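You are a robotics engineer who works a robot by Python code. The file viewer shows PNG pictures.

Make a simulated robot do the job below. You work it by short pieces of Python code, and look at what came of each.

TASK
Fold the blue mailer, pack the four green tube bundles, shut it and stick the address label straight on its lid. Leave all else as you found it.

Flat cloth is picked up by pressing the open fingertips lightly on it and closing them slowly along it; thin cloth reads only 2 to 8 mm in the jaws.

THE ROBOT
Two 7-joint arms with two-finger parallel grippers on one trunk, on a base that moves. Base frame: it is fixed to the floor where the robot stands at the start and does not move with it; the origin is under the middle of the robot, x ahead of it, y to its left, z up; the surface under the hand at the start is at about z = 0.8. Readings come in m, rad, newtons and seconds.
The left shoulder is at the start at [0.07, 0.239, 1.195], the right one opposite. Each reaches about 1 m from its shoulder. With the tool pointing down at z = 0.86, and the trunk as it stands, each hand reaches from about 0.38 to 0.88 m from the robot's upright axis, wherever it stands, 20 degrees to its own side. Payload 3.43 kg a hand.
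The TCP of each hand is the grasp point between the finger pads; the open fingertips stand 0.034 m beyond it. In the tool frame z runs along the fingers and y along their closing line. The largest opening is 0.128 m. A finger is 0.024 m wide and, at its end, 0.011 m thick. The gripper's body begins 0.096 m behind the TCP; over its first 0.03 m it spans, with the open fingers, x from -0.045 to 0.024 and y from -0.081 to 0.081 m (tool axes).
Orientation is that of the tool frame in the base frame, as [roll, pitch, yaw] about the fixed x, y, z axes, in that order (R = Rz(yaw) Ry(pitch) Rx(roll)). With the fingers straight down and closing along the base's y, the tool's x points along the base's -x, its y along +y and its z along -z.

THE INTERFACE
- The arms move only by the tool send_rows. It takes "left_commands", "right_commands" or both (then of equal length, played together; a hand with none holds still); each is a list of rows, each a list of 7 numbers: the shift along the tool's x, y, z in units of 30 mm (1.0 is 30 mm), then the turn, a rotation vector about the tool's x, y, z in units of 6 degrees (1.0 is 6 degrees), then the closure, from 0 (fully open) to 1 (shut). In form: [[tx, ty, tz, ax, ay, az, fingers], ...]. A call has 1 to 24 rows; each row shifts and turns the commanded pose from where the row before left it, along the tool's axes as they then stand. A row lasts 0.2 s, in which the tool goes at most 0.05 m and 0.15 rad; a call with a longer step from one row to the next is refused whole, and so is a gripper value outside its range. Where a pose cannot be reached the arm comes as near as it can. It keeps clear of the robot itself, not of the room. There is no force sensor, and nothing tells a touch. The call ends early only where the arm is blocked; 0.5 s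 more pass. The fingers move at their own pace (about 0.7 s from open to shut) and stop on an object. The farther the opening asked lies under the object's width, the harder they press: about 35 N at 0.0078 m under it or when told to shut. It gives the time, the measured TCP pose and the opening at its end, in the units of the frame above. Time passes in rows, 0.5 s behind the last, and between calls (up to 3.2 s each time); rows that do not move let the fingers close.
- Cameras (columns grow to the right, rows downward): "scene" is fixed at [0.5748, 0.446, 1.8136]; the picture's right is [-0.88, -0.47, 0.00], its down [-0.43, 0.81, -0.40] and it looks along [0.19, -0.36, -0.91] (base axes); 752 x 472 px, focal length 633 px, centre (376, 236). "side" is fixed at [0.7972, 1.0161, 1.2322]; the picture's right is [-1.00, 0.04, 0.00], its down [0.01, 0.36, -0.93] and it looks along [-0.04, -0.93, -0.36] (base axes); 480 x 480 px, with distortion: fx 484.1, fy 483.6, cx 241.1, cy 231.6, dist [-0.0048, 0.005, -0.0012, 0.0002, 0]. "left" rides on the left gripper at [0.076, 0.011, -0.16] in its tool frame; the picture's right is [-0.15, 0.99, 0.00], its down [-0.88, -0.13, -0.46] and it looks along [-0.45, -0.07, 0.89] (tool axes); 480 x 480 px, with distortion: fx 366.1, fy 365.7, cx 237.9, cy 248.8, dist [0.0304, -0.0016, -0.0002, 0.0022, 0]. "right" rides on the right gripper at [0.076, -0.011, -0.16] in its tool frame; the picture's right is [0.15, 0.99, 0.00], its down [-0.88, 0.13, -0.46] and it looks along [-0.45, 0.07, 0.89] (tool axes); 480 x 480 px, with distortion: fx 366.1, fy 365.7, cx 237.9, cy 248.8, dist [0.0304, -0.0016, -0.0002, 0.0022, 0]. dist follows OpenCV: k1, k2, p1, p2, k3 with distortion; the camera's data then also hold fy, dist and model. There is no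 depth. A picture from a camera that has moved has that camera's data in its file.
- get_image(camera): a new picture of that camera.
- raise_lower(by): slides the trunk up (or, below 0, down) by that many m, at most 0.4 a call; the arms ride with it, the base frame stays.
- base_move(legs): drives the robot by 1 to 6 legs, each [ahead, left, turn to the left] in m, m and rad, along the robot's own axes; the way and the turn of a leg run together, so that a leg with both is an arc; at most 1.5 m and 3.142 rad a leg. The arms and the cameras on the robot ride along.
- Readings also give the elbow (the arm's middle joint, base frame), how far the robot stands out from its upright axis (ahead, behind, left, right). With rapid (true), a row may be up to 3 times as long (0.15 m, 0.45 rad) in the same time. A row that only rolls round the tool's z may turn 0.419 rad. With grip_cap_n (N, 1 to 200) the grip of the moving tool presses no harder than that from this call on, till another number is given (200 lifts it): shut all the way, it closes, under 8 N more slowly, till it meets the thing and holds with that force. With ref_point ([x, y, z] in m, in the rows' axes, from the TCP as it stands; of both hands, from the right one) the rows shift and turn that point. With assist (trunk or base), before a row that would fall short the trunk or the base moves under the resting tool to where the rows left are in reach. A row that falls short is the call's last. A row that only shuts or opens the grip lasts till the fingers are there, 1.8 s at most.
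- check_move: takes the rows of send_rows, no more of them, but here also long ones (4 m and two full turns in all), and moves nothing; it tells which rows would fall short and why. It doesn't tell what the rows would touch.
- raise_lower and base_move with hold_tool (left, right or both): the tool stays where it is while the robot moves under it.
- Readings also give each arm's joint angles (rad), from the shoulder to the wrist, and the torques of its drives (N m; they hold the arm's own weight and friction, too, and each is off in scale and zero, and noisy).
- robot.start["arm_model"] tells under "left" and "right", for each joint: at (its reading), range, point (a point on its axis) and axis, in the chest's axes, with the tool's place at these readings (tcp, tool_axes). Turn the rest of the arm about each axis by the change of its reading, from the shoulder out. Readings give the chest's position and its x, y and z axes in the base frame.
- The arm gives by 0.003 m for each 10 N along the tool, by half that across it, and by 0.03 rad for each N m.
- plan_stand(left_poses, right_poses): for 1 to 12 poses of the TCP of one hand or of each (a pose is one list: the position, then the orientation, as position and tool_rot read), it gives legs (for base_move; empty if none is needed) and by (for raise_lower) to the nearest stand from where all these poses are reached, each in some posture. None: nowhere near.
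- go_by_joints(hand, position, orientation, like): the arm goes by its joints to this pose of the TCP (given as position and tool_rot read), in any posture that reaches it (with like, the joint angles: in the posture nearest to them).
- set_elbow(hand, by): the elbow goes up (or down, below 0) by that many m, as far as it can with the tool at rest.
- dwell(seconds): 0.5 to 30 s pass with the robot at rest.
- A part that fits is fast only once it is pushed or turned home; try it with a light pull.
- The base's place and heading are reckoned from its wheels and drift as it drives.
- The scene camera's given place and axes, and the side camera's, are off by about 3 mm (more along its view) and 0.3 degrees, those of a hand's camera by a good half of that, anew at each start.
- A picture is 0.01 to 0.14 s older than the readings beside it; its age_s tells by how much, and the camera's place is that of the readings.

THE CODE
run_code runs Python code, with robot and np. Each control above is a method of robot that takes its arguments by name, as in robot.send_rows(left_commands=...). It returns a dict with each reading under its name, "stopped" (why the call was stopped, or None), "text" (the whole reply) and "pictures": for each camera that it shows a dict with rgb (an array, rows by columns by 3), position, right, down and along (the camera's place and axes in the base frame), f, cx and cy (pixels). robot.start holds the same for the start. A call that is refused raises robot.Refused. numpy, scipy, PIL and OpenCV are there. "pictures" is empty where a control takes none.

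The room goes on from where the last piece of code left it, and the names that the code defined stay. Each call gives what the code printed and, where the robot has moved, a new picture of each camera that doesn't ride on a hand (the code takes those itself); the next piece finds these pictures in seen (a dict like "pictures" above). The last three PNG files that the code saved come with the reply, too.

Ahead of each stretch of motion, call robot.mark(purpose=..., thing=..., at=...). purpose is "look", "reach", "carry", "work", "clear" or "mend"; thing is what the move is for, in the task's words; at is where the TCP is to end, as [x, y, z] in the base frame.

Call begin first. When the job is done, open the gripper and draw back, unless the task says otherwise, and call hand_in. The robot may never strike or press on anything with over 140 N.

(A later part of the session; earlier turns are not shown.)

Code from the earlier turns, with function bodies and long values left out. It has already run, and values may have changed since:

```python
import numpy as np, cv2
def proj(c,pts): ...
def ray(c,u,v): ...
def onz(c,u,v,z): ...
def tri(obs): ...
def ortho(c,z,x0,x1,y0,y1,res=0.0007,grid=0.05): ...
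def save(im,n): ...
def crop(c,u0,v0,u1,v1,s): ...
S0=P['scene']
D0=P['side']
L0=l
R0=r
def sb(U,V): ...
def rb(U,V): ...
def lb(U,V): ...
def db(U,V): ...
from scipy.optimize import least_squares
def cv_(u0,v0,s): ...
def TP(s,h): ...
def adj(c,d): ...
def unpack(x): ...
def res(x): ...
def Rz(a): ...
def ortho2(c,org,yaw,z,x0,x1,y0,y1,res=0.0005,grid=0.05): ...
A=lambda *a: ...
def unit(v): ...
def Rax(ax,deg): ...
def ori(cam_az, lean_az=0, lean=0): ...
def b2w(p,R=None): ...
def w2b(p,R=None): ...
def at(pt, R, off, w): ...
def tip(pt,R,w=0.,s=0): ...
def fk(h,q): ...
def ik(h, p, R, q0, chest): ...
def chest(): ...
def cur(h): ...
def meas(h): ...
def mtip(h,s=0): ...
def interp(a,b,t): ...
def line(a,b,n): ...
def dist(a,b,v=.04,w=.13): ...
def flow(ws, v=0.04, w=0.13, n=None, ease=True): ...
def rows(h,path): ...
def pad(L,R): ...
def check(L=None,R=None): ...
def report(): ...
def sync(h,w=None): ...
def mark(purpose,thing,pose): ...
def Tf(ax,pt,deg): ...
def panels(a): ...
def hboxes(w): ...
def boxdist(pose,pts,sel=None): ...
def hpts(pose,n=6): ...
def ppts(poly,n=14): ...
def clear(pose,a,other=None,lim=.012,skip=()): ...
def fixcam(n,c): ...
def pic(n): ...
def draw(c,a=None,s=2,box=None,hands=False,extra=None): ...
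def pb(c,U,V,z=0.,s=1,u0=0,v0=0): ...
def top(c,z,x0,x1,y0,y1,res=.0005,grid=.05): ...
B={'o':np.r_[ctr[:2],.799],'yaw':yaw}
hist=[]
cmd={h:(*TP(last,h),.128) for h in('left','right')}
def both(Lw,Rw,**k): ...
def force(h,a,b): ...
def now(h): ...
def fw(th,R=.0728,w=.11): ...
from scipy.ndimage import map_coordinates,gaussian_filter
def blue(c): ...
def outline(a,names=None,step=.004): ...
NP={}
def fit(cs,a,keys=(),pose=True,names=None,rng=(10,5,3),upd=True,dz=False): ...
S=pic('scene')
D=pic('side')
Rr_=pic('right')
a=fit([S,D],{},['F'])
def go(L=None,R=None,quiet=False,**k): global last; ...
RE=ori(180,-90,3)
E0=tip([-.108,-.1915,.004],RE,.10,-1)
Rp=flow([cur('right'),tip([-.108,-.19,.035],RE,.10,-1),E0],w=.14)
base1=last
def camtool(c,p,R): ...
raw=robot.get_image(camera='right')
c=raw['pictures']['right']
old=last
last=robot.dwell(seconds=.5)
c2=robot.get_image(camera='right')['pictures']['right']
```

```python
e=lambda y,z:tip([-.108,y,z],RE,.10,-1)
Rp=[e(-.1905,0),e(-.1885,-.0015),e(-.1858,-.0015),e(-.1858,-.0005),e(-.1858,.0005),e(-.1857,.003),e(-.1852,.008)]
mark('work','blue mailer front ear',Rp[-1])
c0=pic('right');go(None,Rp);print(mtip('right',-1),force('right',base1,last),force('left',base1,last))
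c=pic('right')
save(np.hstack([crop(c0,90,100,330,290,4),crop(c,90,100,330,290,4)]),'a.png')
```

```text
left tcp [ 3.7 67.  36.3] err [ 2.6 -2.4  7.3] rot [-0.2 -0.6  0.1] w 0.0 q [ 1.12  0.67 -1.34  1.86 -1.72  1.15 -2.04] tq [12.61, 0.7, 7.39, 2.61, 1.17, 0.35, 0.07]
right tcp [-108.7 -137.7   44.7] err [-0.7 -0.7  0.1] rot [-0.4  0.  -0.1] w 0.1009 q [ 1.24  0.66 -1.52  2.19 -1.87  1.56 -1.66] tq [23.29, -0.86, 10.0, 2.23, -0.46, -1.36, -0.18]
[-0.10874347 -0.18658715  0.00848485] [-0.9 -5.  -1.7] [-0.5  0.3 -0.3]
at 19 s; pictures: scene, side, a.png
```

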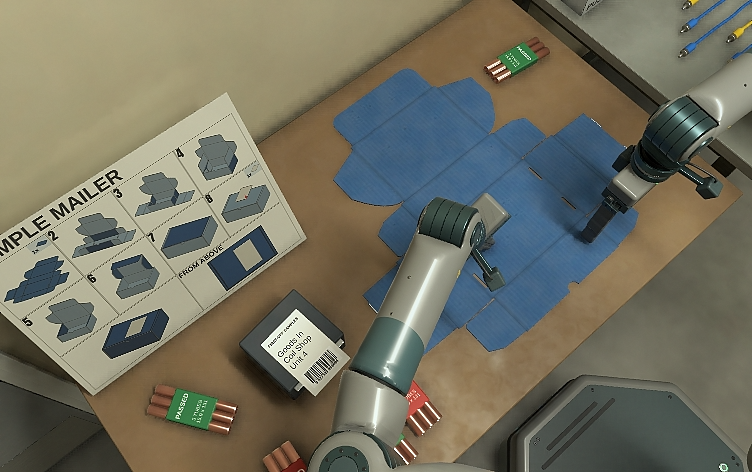

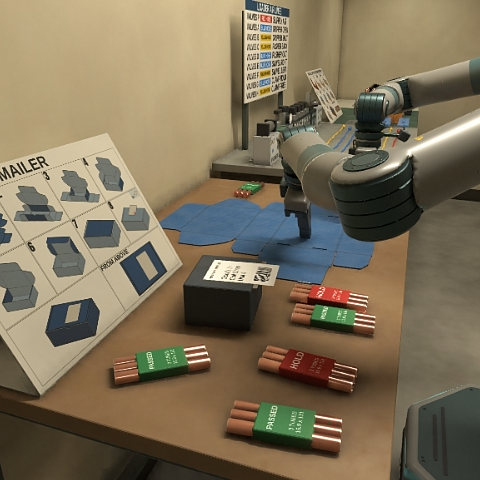

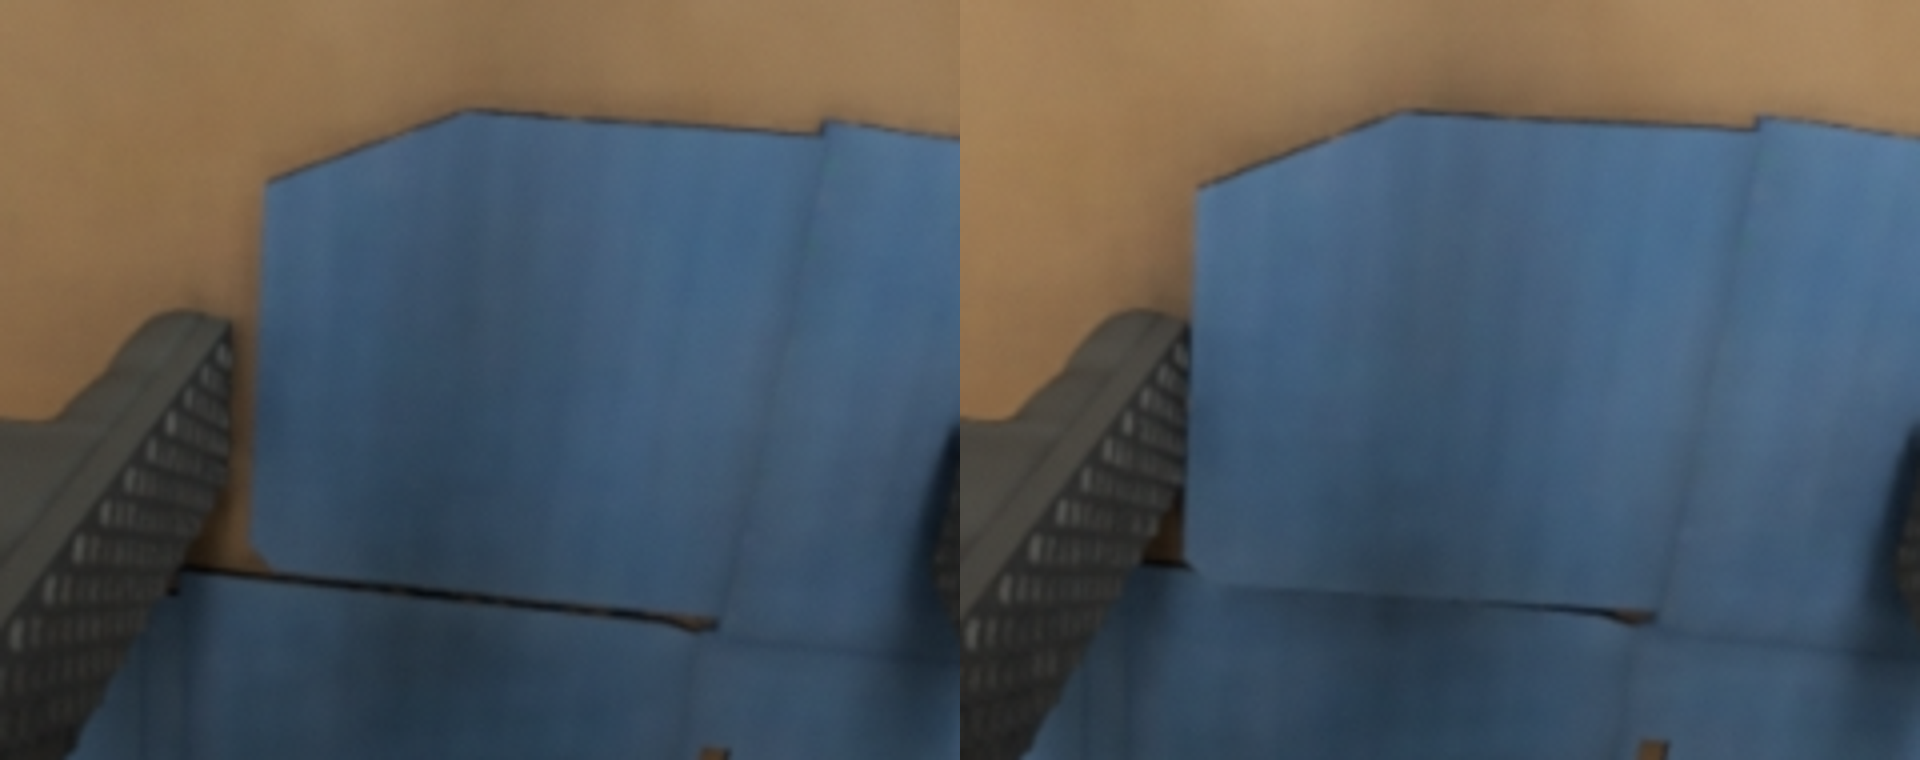

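```python
def ea(th,R): t=np.radians(th);return e(-.116-R*np.cos(t),.0003+R*np.sin(t))
Rp=[ea(t,R) for t,R in((12,.0697),(20,.0698),(30,.070),(40,.070),(50,.070),(60,.070),(68,.070))]
mark('work','blue mailer front ear',Rp[-1])
go(None,Rp);print(mtip('right',-1),force('right',base1,last),force('left',base1,last))
c=pic('right');S=pic('scene')
save(draw(c,{'eFR':68},2),'a.png');save(draw(S,{'eFR':68},6,(500,140,700,320)),'b.png')
```

```text
left tcp [ 3.7 67.1 36.3] err [ 2.6 -2.3  7.3] rot [-0.4 -0.5  0. ] w 0.0 q [ 1.12  0.67 -1.34  1.86 -1.72  1.16 -2.04] tq [12.32, 0.97, 6.95, 2.26, 1.03, 0.55, -0.02]
right tcp [-105.7  -94.3  101.4] err [ 2.3 -0.3 -0.4] rot [-0.  -0.1  0.3] w 0.1001 q [ 1.35  0.56 -1.47  2.19 -1.74  1.61 -1.56] tq [23.96, 0.03, 8.35, 1.59, -0.34, -0.12, 0.02]
[-0.10549053 -0.142564    0.06486419] [-0.1 -0.7 -2.3] [-0.7 -0.2  0.6]
at 21 s; pictures: scene, side, a.png, b.png
```

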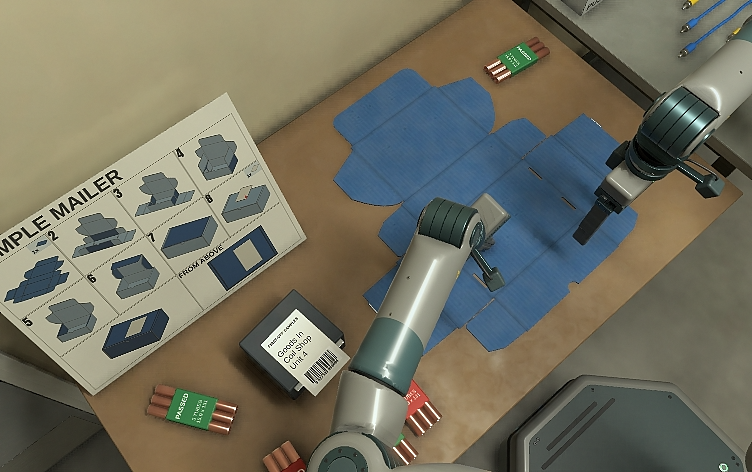

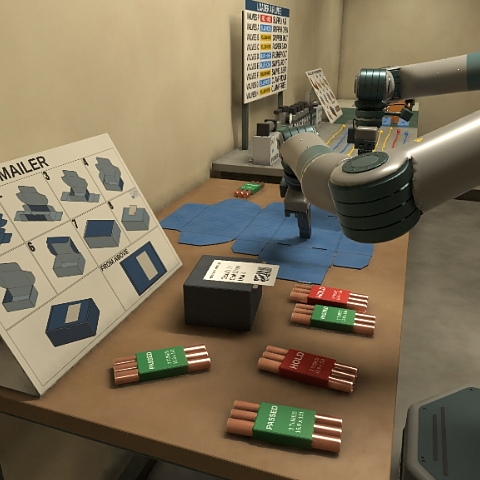

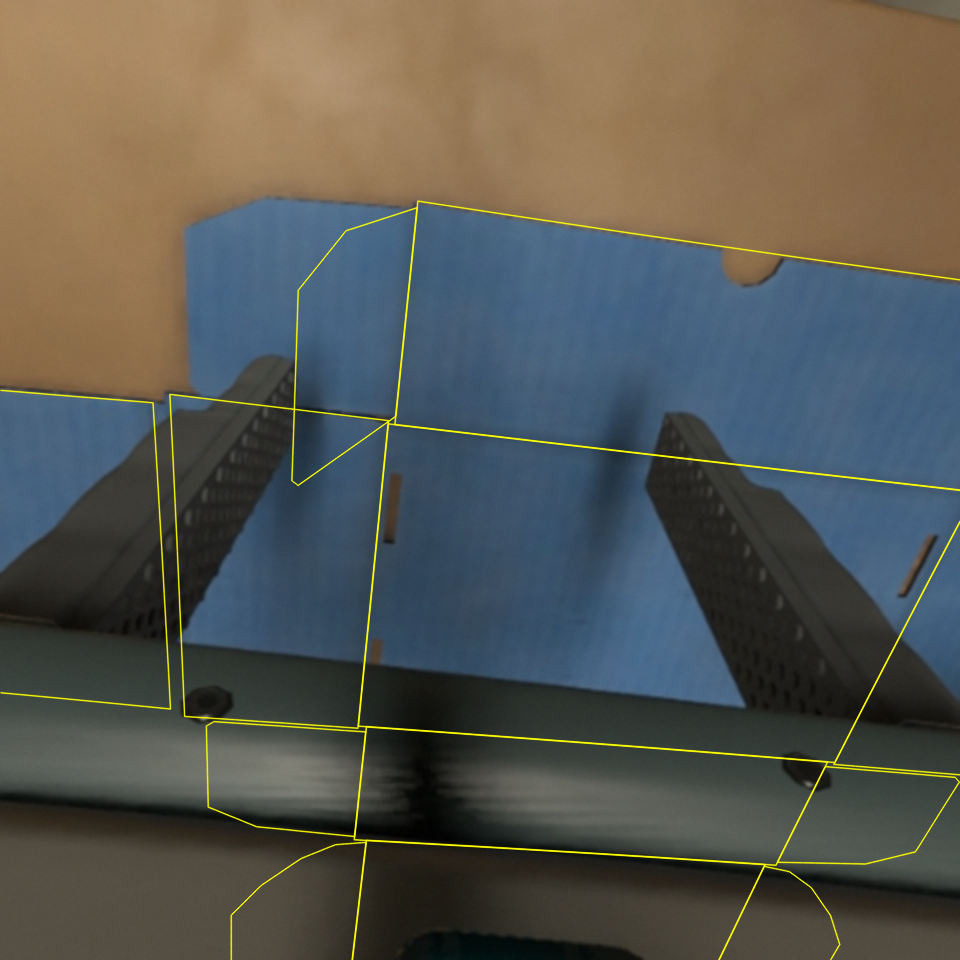

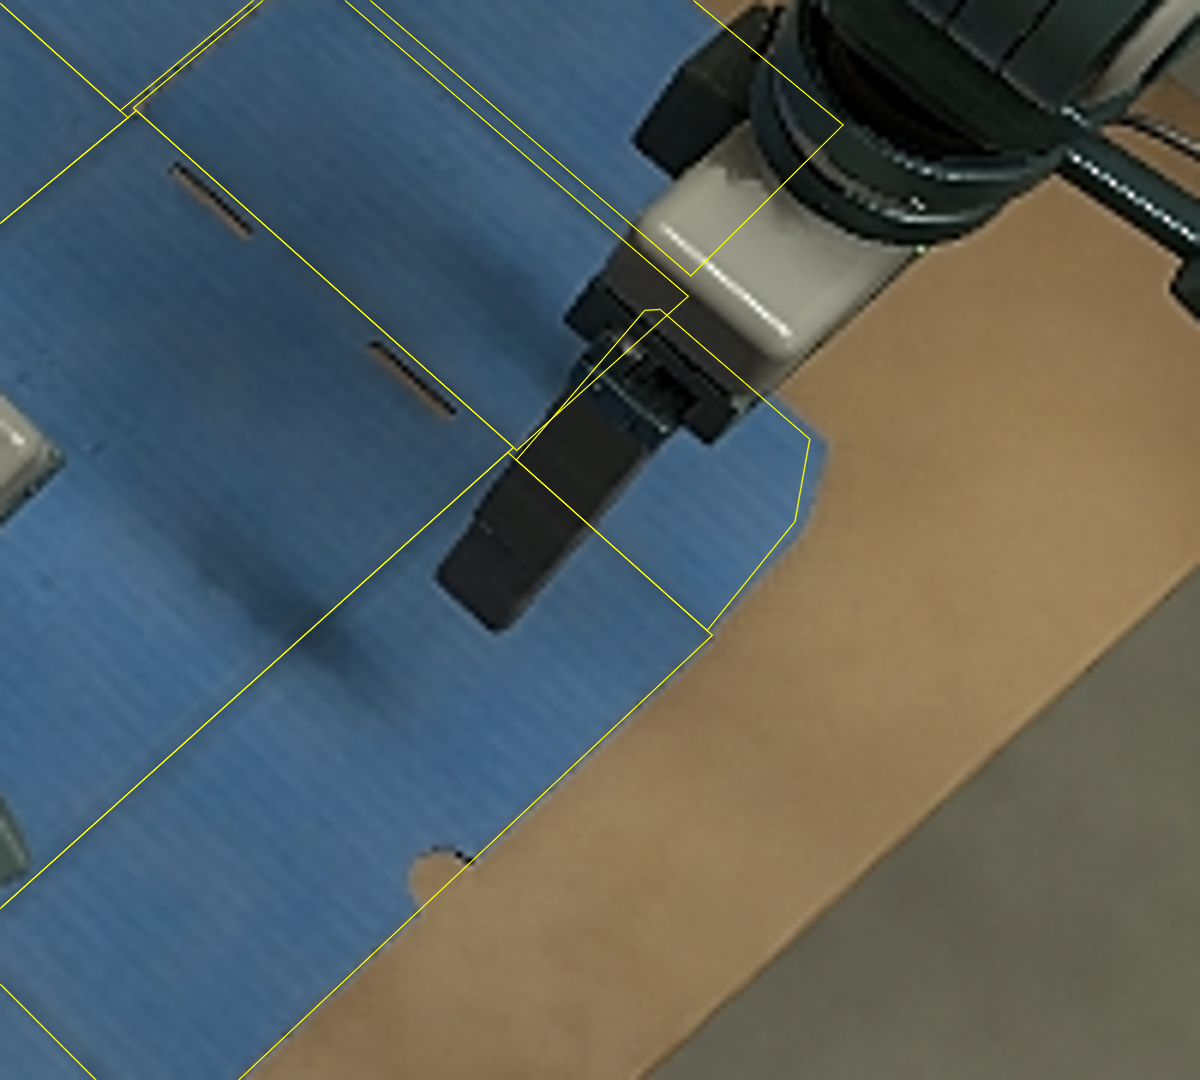

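```python
fit([c],{},['eFR','F'],upd=False);fit([S],{},['eFR','F'],upd=False)
save(draw(c,{},6,(60,70,260,260)),'a.png');save(draw(c,None,6,(60,70,260,260)),'b.png')
print(hist[-1])
```

```text
fit d(mm) [ 0.5 -1.3] dyaw -0.31 dz -0.0 {'eFR': np.float64(4.1), 'F': np.float64(2.0)} [80] med 0.18
fit d(mm) [-0.6 -0. ] dyaw -0.2 dz -0.0 {'eFR': np.float64(2.7), 'F': np.float64(1.4)} [398] med 0.13
t: 21.3
left_position: [0.6122, -0.0215, 0.8363]
left_tool_rot: [-2.646, 0.009, 2.766]
left_grip_width: 0.0
left_joint angles: [1.117, 0.67, -1.342, 1.857, -1.721, 1.155, -2.04]
left_joint torques: [12.32, 0.97, 6.95, 2.26, 1.03, 0.55, -0.02]
left_elbow: [0.6008, 0.4222, 1.0431]
right_position: [0.4538, -0.1353, 0.9014]
right_tool_rot: [3.09, 0.001, 2.794]
right_grip_width: 0.1001
right_joint angles: [1.347, 0.555, -1.47, 2.19, -1.744, 1.614, -1.555]
right_joint torques: [23.96, 0.03, 8.35, 1.59, -0.34, -0.12, 0.02]
right_elbow: [0.3056, -0.451, 1.1156]
right joints allow a turn about the tool's z of: [4.538, -1.396]
trunk travel left (down, up): [-0.675, 0.265]
robot x, y, heading: [0.0562, 0.1156, -0.387]
stands out: [0.619, 0.299, 0.557, 0.506]
chest position: [0.0596, 0.1182, 1.1938]
chest axes: [[0.9286, -0.3711, -0.0035], [0.3711, 0.9286, -0.0006], [0.0035, -0.0008, 1.0]]
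at 21 s; pictures: a.png, b.png
```

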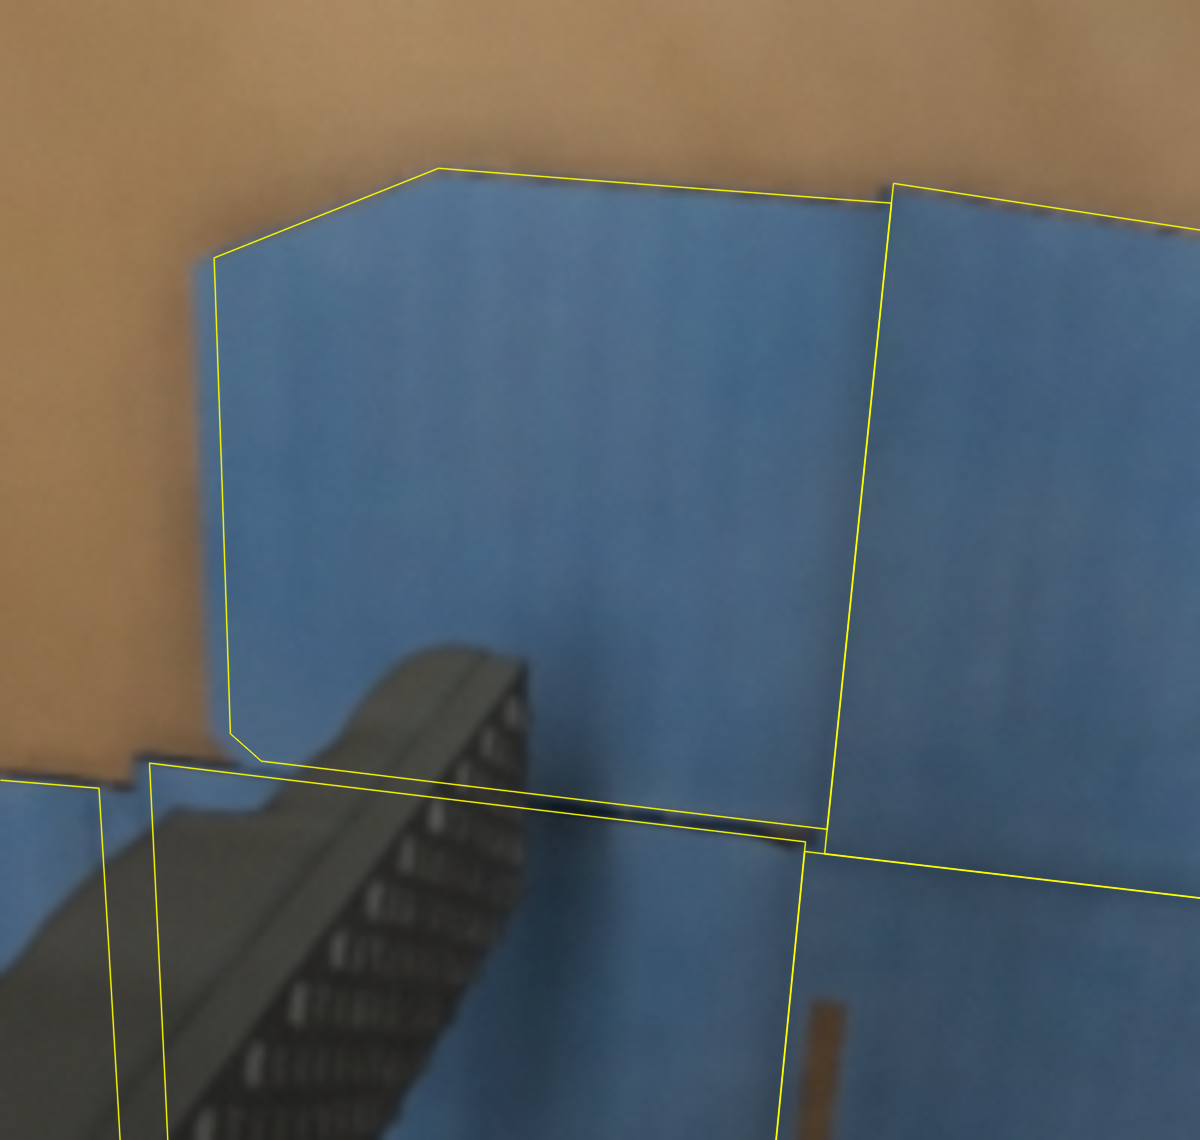

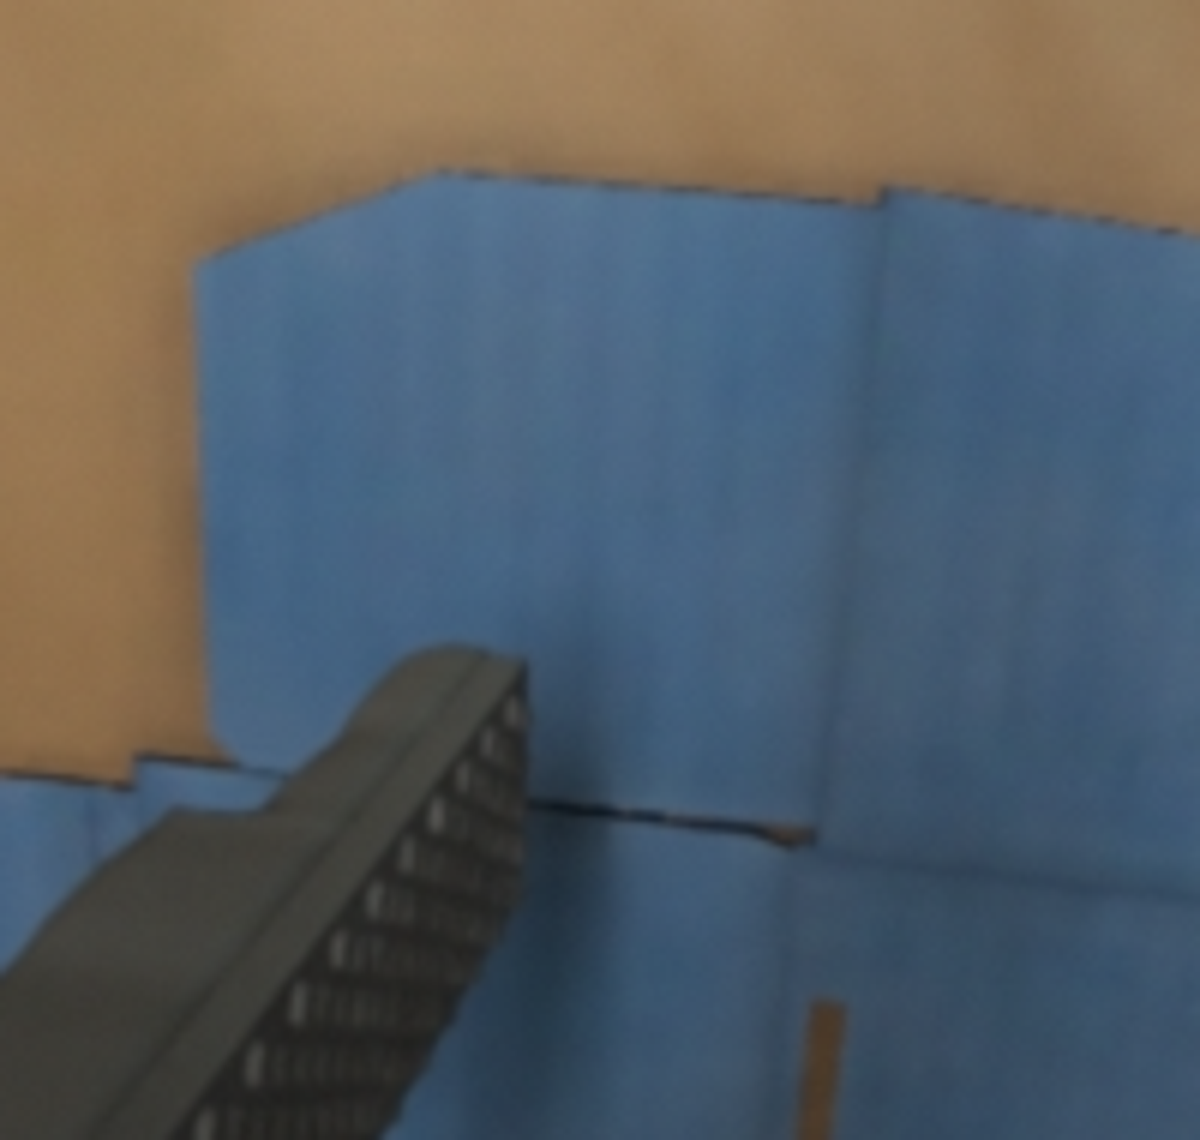

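```python
e=lambda y,z,w=.10:tip([-.108,y,z],RE,w,-1)
Rp=flow([cur('right'),e(-.188,.035),e(-.1935,.012),e(-.1925,.001)],v=.022)
def ea(th,d=.0035): t=np.radians(th);R=.0715-d;return e(-.1173-R*np.cos(t),R*np.sin(t)-.004)
Rp+=[e(-.189,0),ea(3.4),ea(4)]+[ea(t) for t in(7,11,16,21,26,31,36,41,46)]
mark('mend','blue mailer front ear',Rp[-1])
go(None,Rp);print(mtip('right',-1),force('right',base1,last),force('left',base1,last))
c=pic('right');save(draw(c,{'eFR':46},3),'a.png')
```

```text
left tcp [ 3.4 67.6 35.4] err [ 2.3 -1.8  6.4] rot [-0.3 -0.5  0. ] w 0.0 q [ 1.12  0.67 -1.34  1.86 -1.72  1.16 -2.04] tq [12.58, 0.88, 7.51, 2.87, 1.05, 0.44, -0.05]
right tcp [-106.9 -117.2   82.4] err [ 1.1 -0.9  0.9] rot [-0.6 -0.3 -0.1] w 0.1008 q [ 1.31  0.61 -1.48  2.2  -1.78  1.61 -1.6 ] tq [21.58, -1.09, 8.52, 2.18, -0.44, -1.27, -0.14]
[-0.10681003 -0.16618676  0.04633419] [-0.3 -5.   2. ] [-0.5 -0.1 -0.4]
at 25 s; pictures: scene, side, a.png
```

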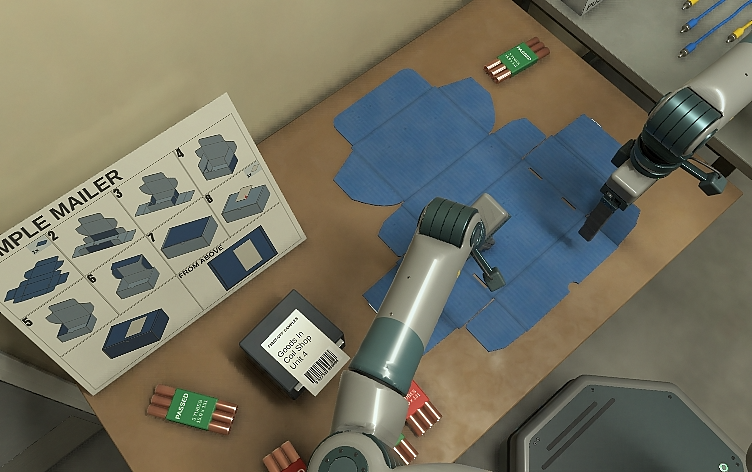

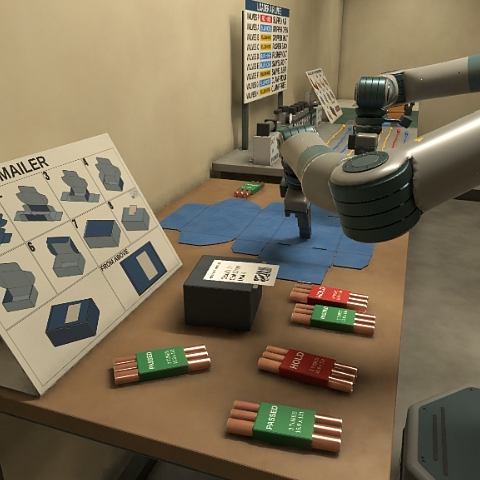

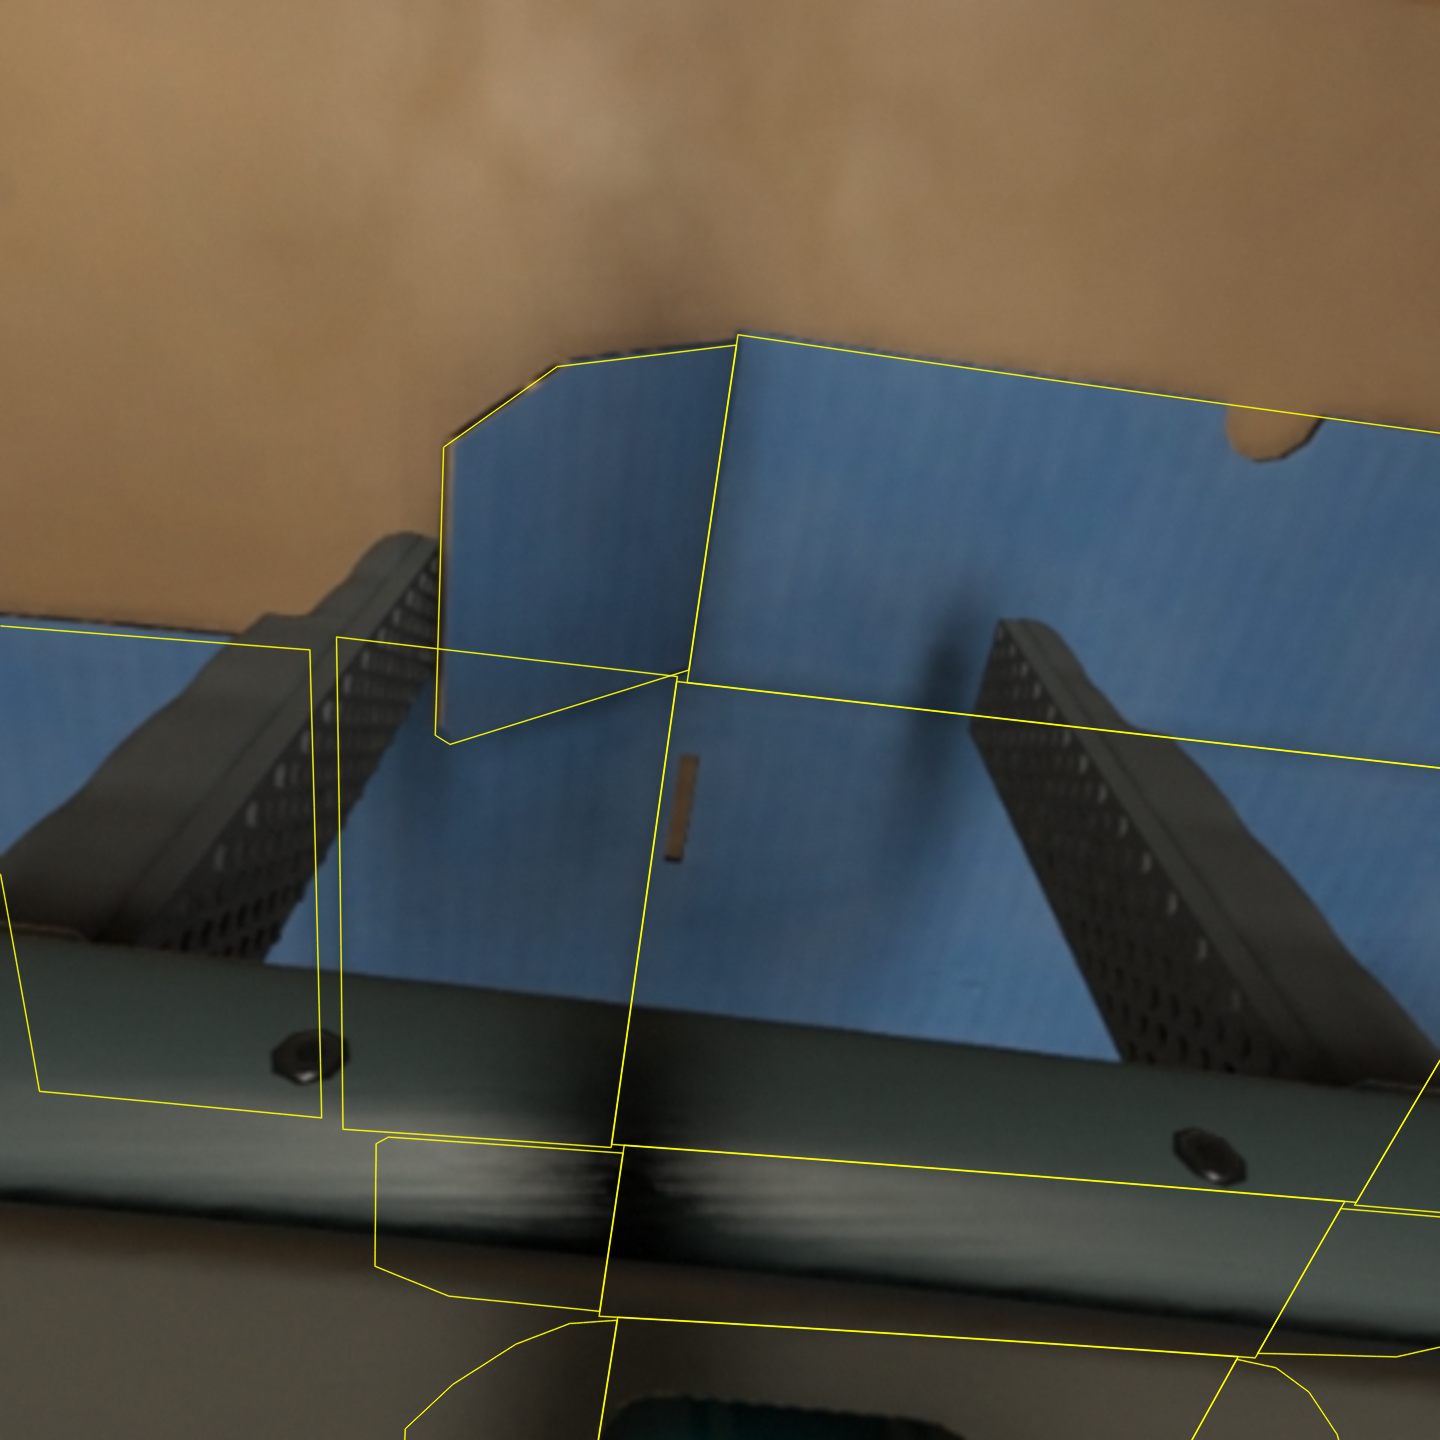

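```python
Rp=[ea(52),ea(58),e(-.145,.055,.095),e(-.135,.054,.09),e(-.122,.052,.085),e(-.108,.05,.08),e(-.095,.05,.08),e(-.095,.05,.08),e(-.115,.046,.08),e(-.14,.04,.08),e(-.155,.036,.08)]
mark('work','blue mailer front ear',Rp[-1])
go(None,Rp);print(mtip('right',-1),force('right',base1,last),force('left',base1,last))
c=pic('right');save(draw(c,{'eFR':70},3),'a.png')
```

```text
left tcp [ 3.4 67.6 35.5] err [ 2.3 -1.8  6.5] rot [-0.3 -0.6  0. ] w 0.0 q [ 1.12  0.67 -1.34  1.86 -1.72  1.16 -2.04] tq [12.46, 0.63, 6.84, 2.06, 0.88, 0.37, 0.05]
right tcp [-106.2 -115.3   73.6] err [1.8 1.6 1.6] rot [-0.1 -0.2  0.1] w 0.0797 q [ 1.3   0.61 -1.5   2.19 -1.81  1.58 -1.6 ] tq [23.43, 1.38, 7.33, 1.75, -0.32, -0.14, -0.19]
[-0.10598873 -0.15333867  0.03762841] [-0.  -0.4 -0.4] [-1.5  0.6  1.3]
at 28 s; pictures: scene, side, a.png
```

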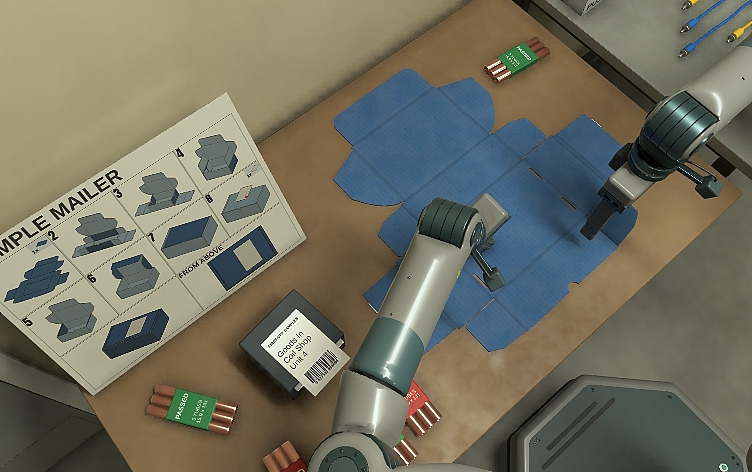

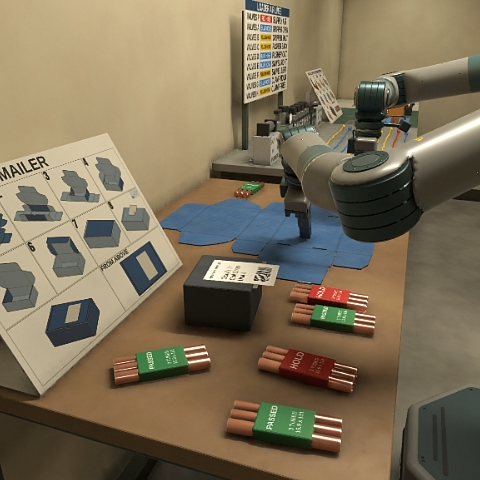

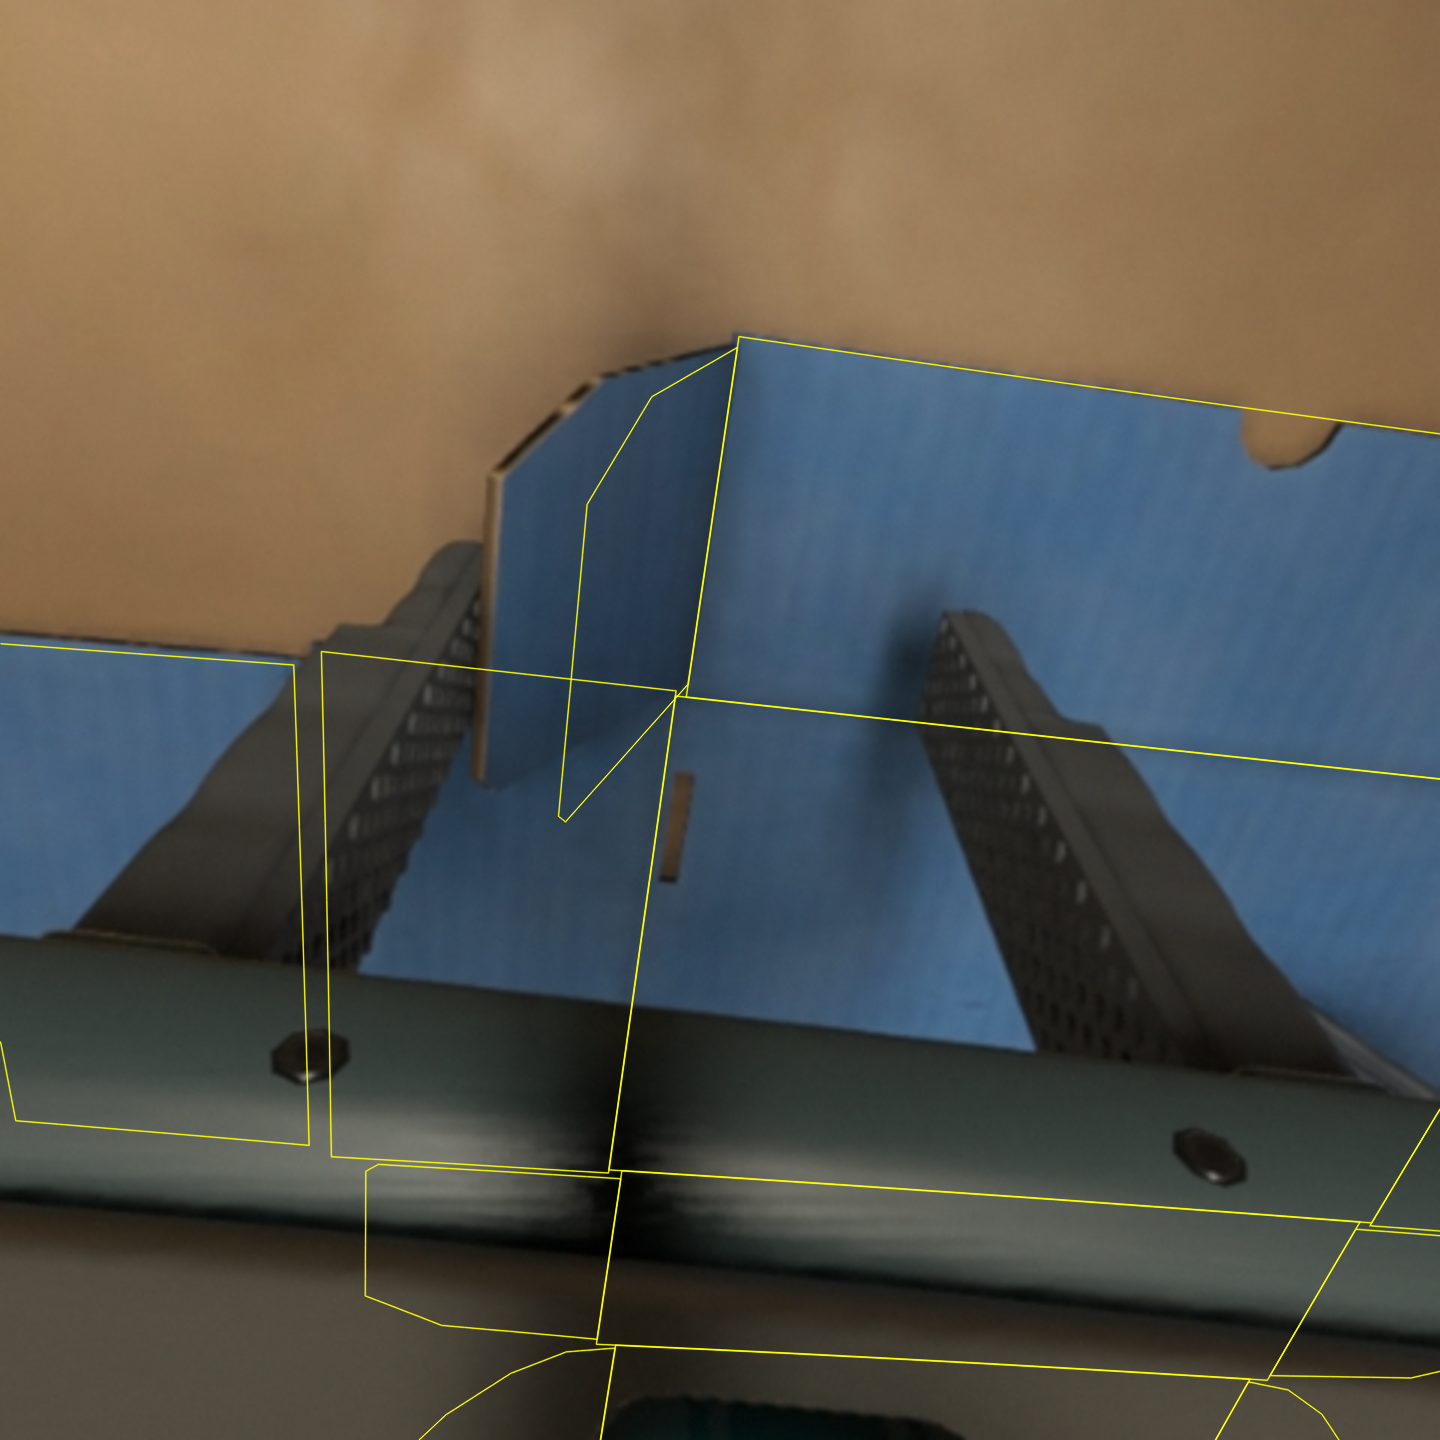

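```python
Rp=[e(-.168,.028,.085),e(-.18,.02,.09)]
mark('work','blue mailer front ear',Rp[-1])
go(None,Rp)
c=pic('right');a=fit([c],{'eFR':50},['eFR'],upd=False,rng=(20,10,5));save(draw(c,a,2),'a.png')
```

```text
left tcp [ 3.4 67.6 35.4] err [ 2.3 -1.8  6.4] rot [-0.3 -0.5  0. ] w 0.0 q [ 1.12  0.67 -1.34  1.86 -1.72  1.16 -2.04] tq [12.47, 0.62, 7.33, 1.8, 0.88, 0.42, 0.0]
right tcp [-105.5 -136.2   56.2] err [ 2.5  0.6 -0.1] rot [-0.2 -0.1  0. ] w 0.0896 q [ 1.27  0.66 -1.52  2.2  -1.84  1.55 -1.65] tq [22.75, 0.91, 8.13, 1.7, -0.37, 0.01, 0.07]
fit d(mm) [ 0.2 -2.9] dyaw -0.67 dz -0.0 {'eFR': np.float64(55.8)} [64] med 0.21
at 29 s; pictures: scene, side, a.png
```

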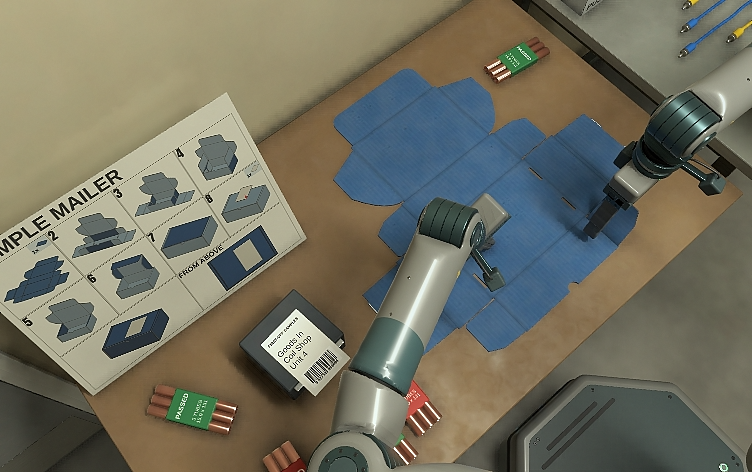

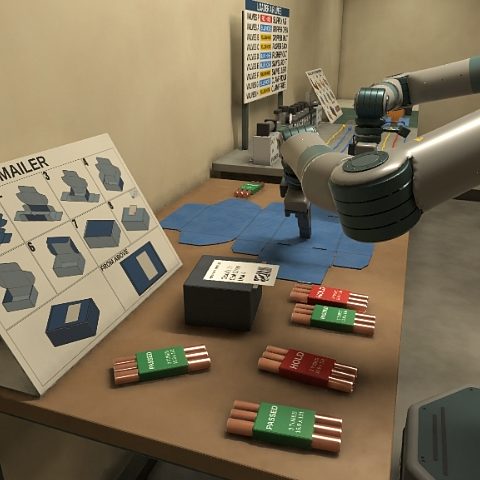

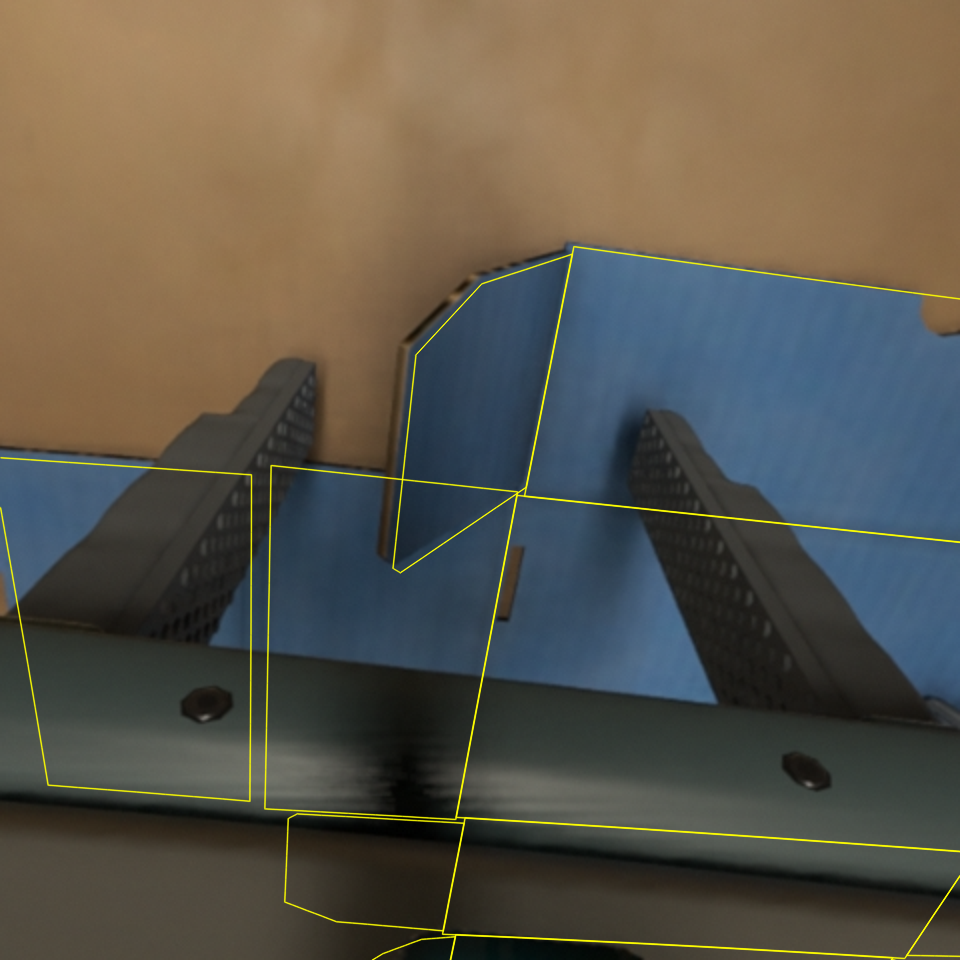

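```python
def eb(th,r=.052,w=.06):
    t=np.radians(th);return e(-.1165-r*np.cos(t)-.001*np.sin(t),.001+r*np.sin(t)-.001*np.cos(t),w)
Rp=[e(-.168,.034,.09),e(-.157,.048,.085),e(-.147,.053,.08),e(-.133,.054,.07),eb(90),eb(108),eb(126),eb(142),eb(154),eb(160),eb(160),eb(140),eb(115),eb(90),e(-.135,.052,.06),e(-.147,.05,.07)]
print([clear(p,{},now('left'))['hand'] for p in Rp[7:10]])
mark('work','blue mailer front ear',Rp[9])
go(None,Rp)
c=pic('right');save(draw(c,{'eFR':80},2),'a.png')
```

```text
[('body', 45), ('body', 42), ('body', 41)]
left tcp [ 3.3 67.6 35.4] err [ 2.2 -1.8  6.4] rot [-0.3 -0.5  0. ] w 0.0 q [ 1.12  0.67 -1.34  1.86 -1.72  1.16 -2.04] tq [12.7, 0.68, 7.13, 2.02, 0.9, 0.51, -0.06]
right tcp [-106.9 -113.2   85.5] err [ 1.1  0.6 -0.3] rot [-0.1 -0.2  0.1] w 0.0697 q [ 1.31  0.61 -1.48  2.2  -1.78  1.6  -1.59] tq [23.75, 0.58, 7.95, 1.62, -0.27, 0.01, -0.09]
at 33 s; pictures: scene, side, a.png
```

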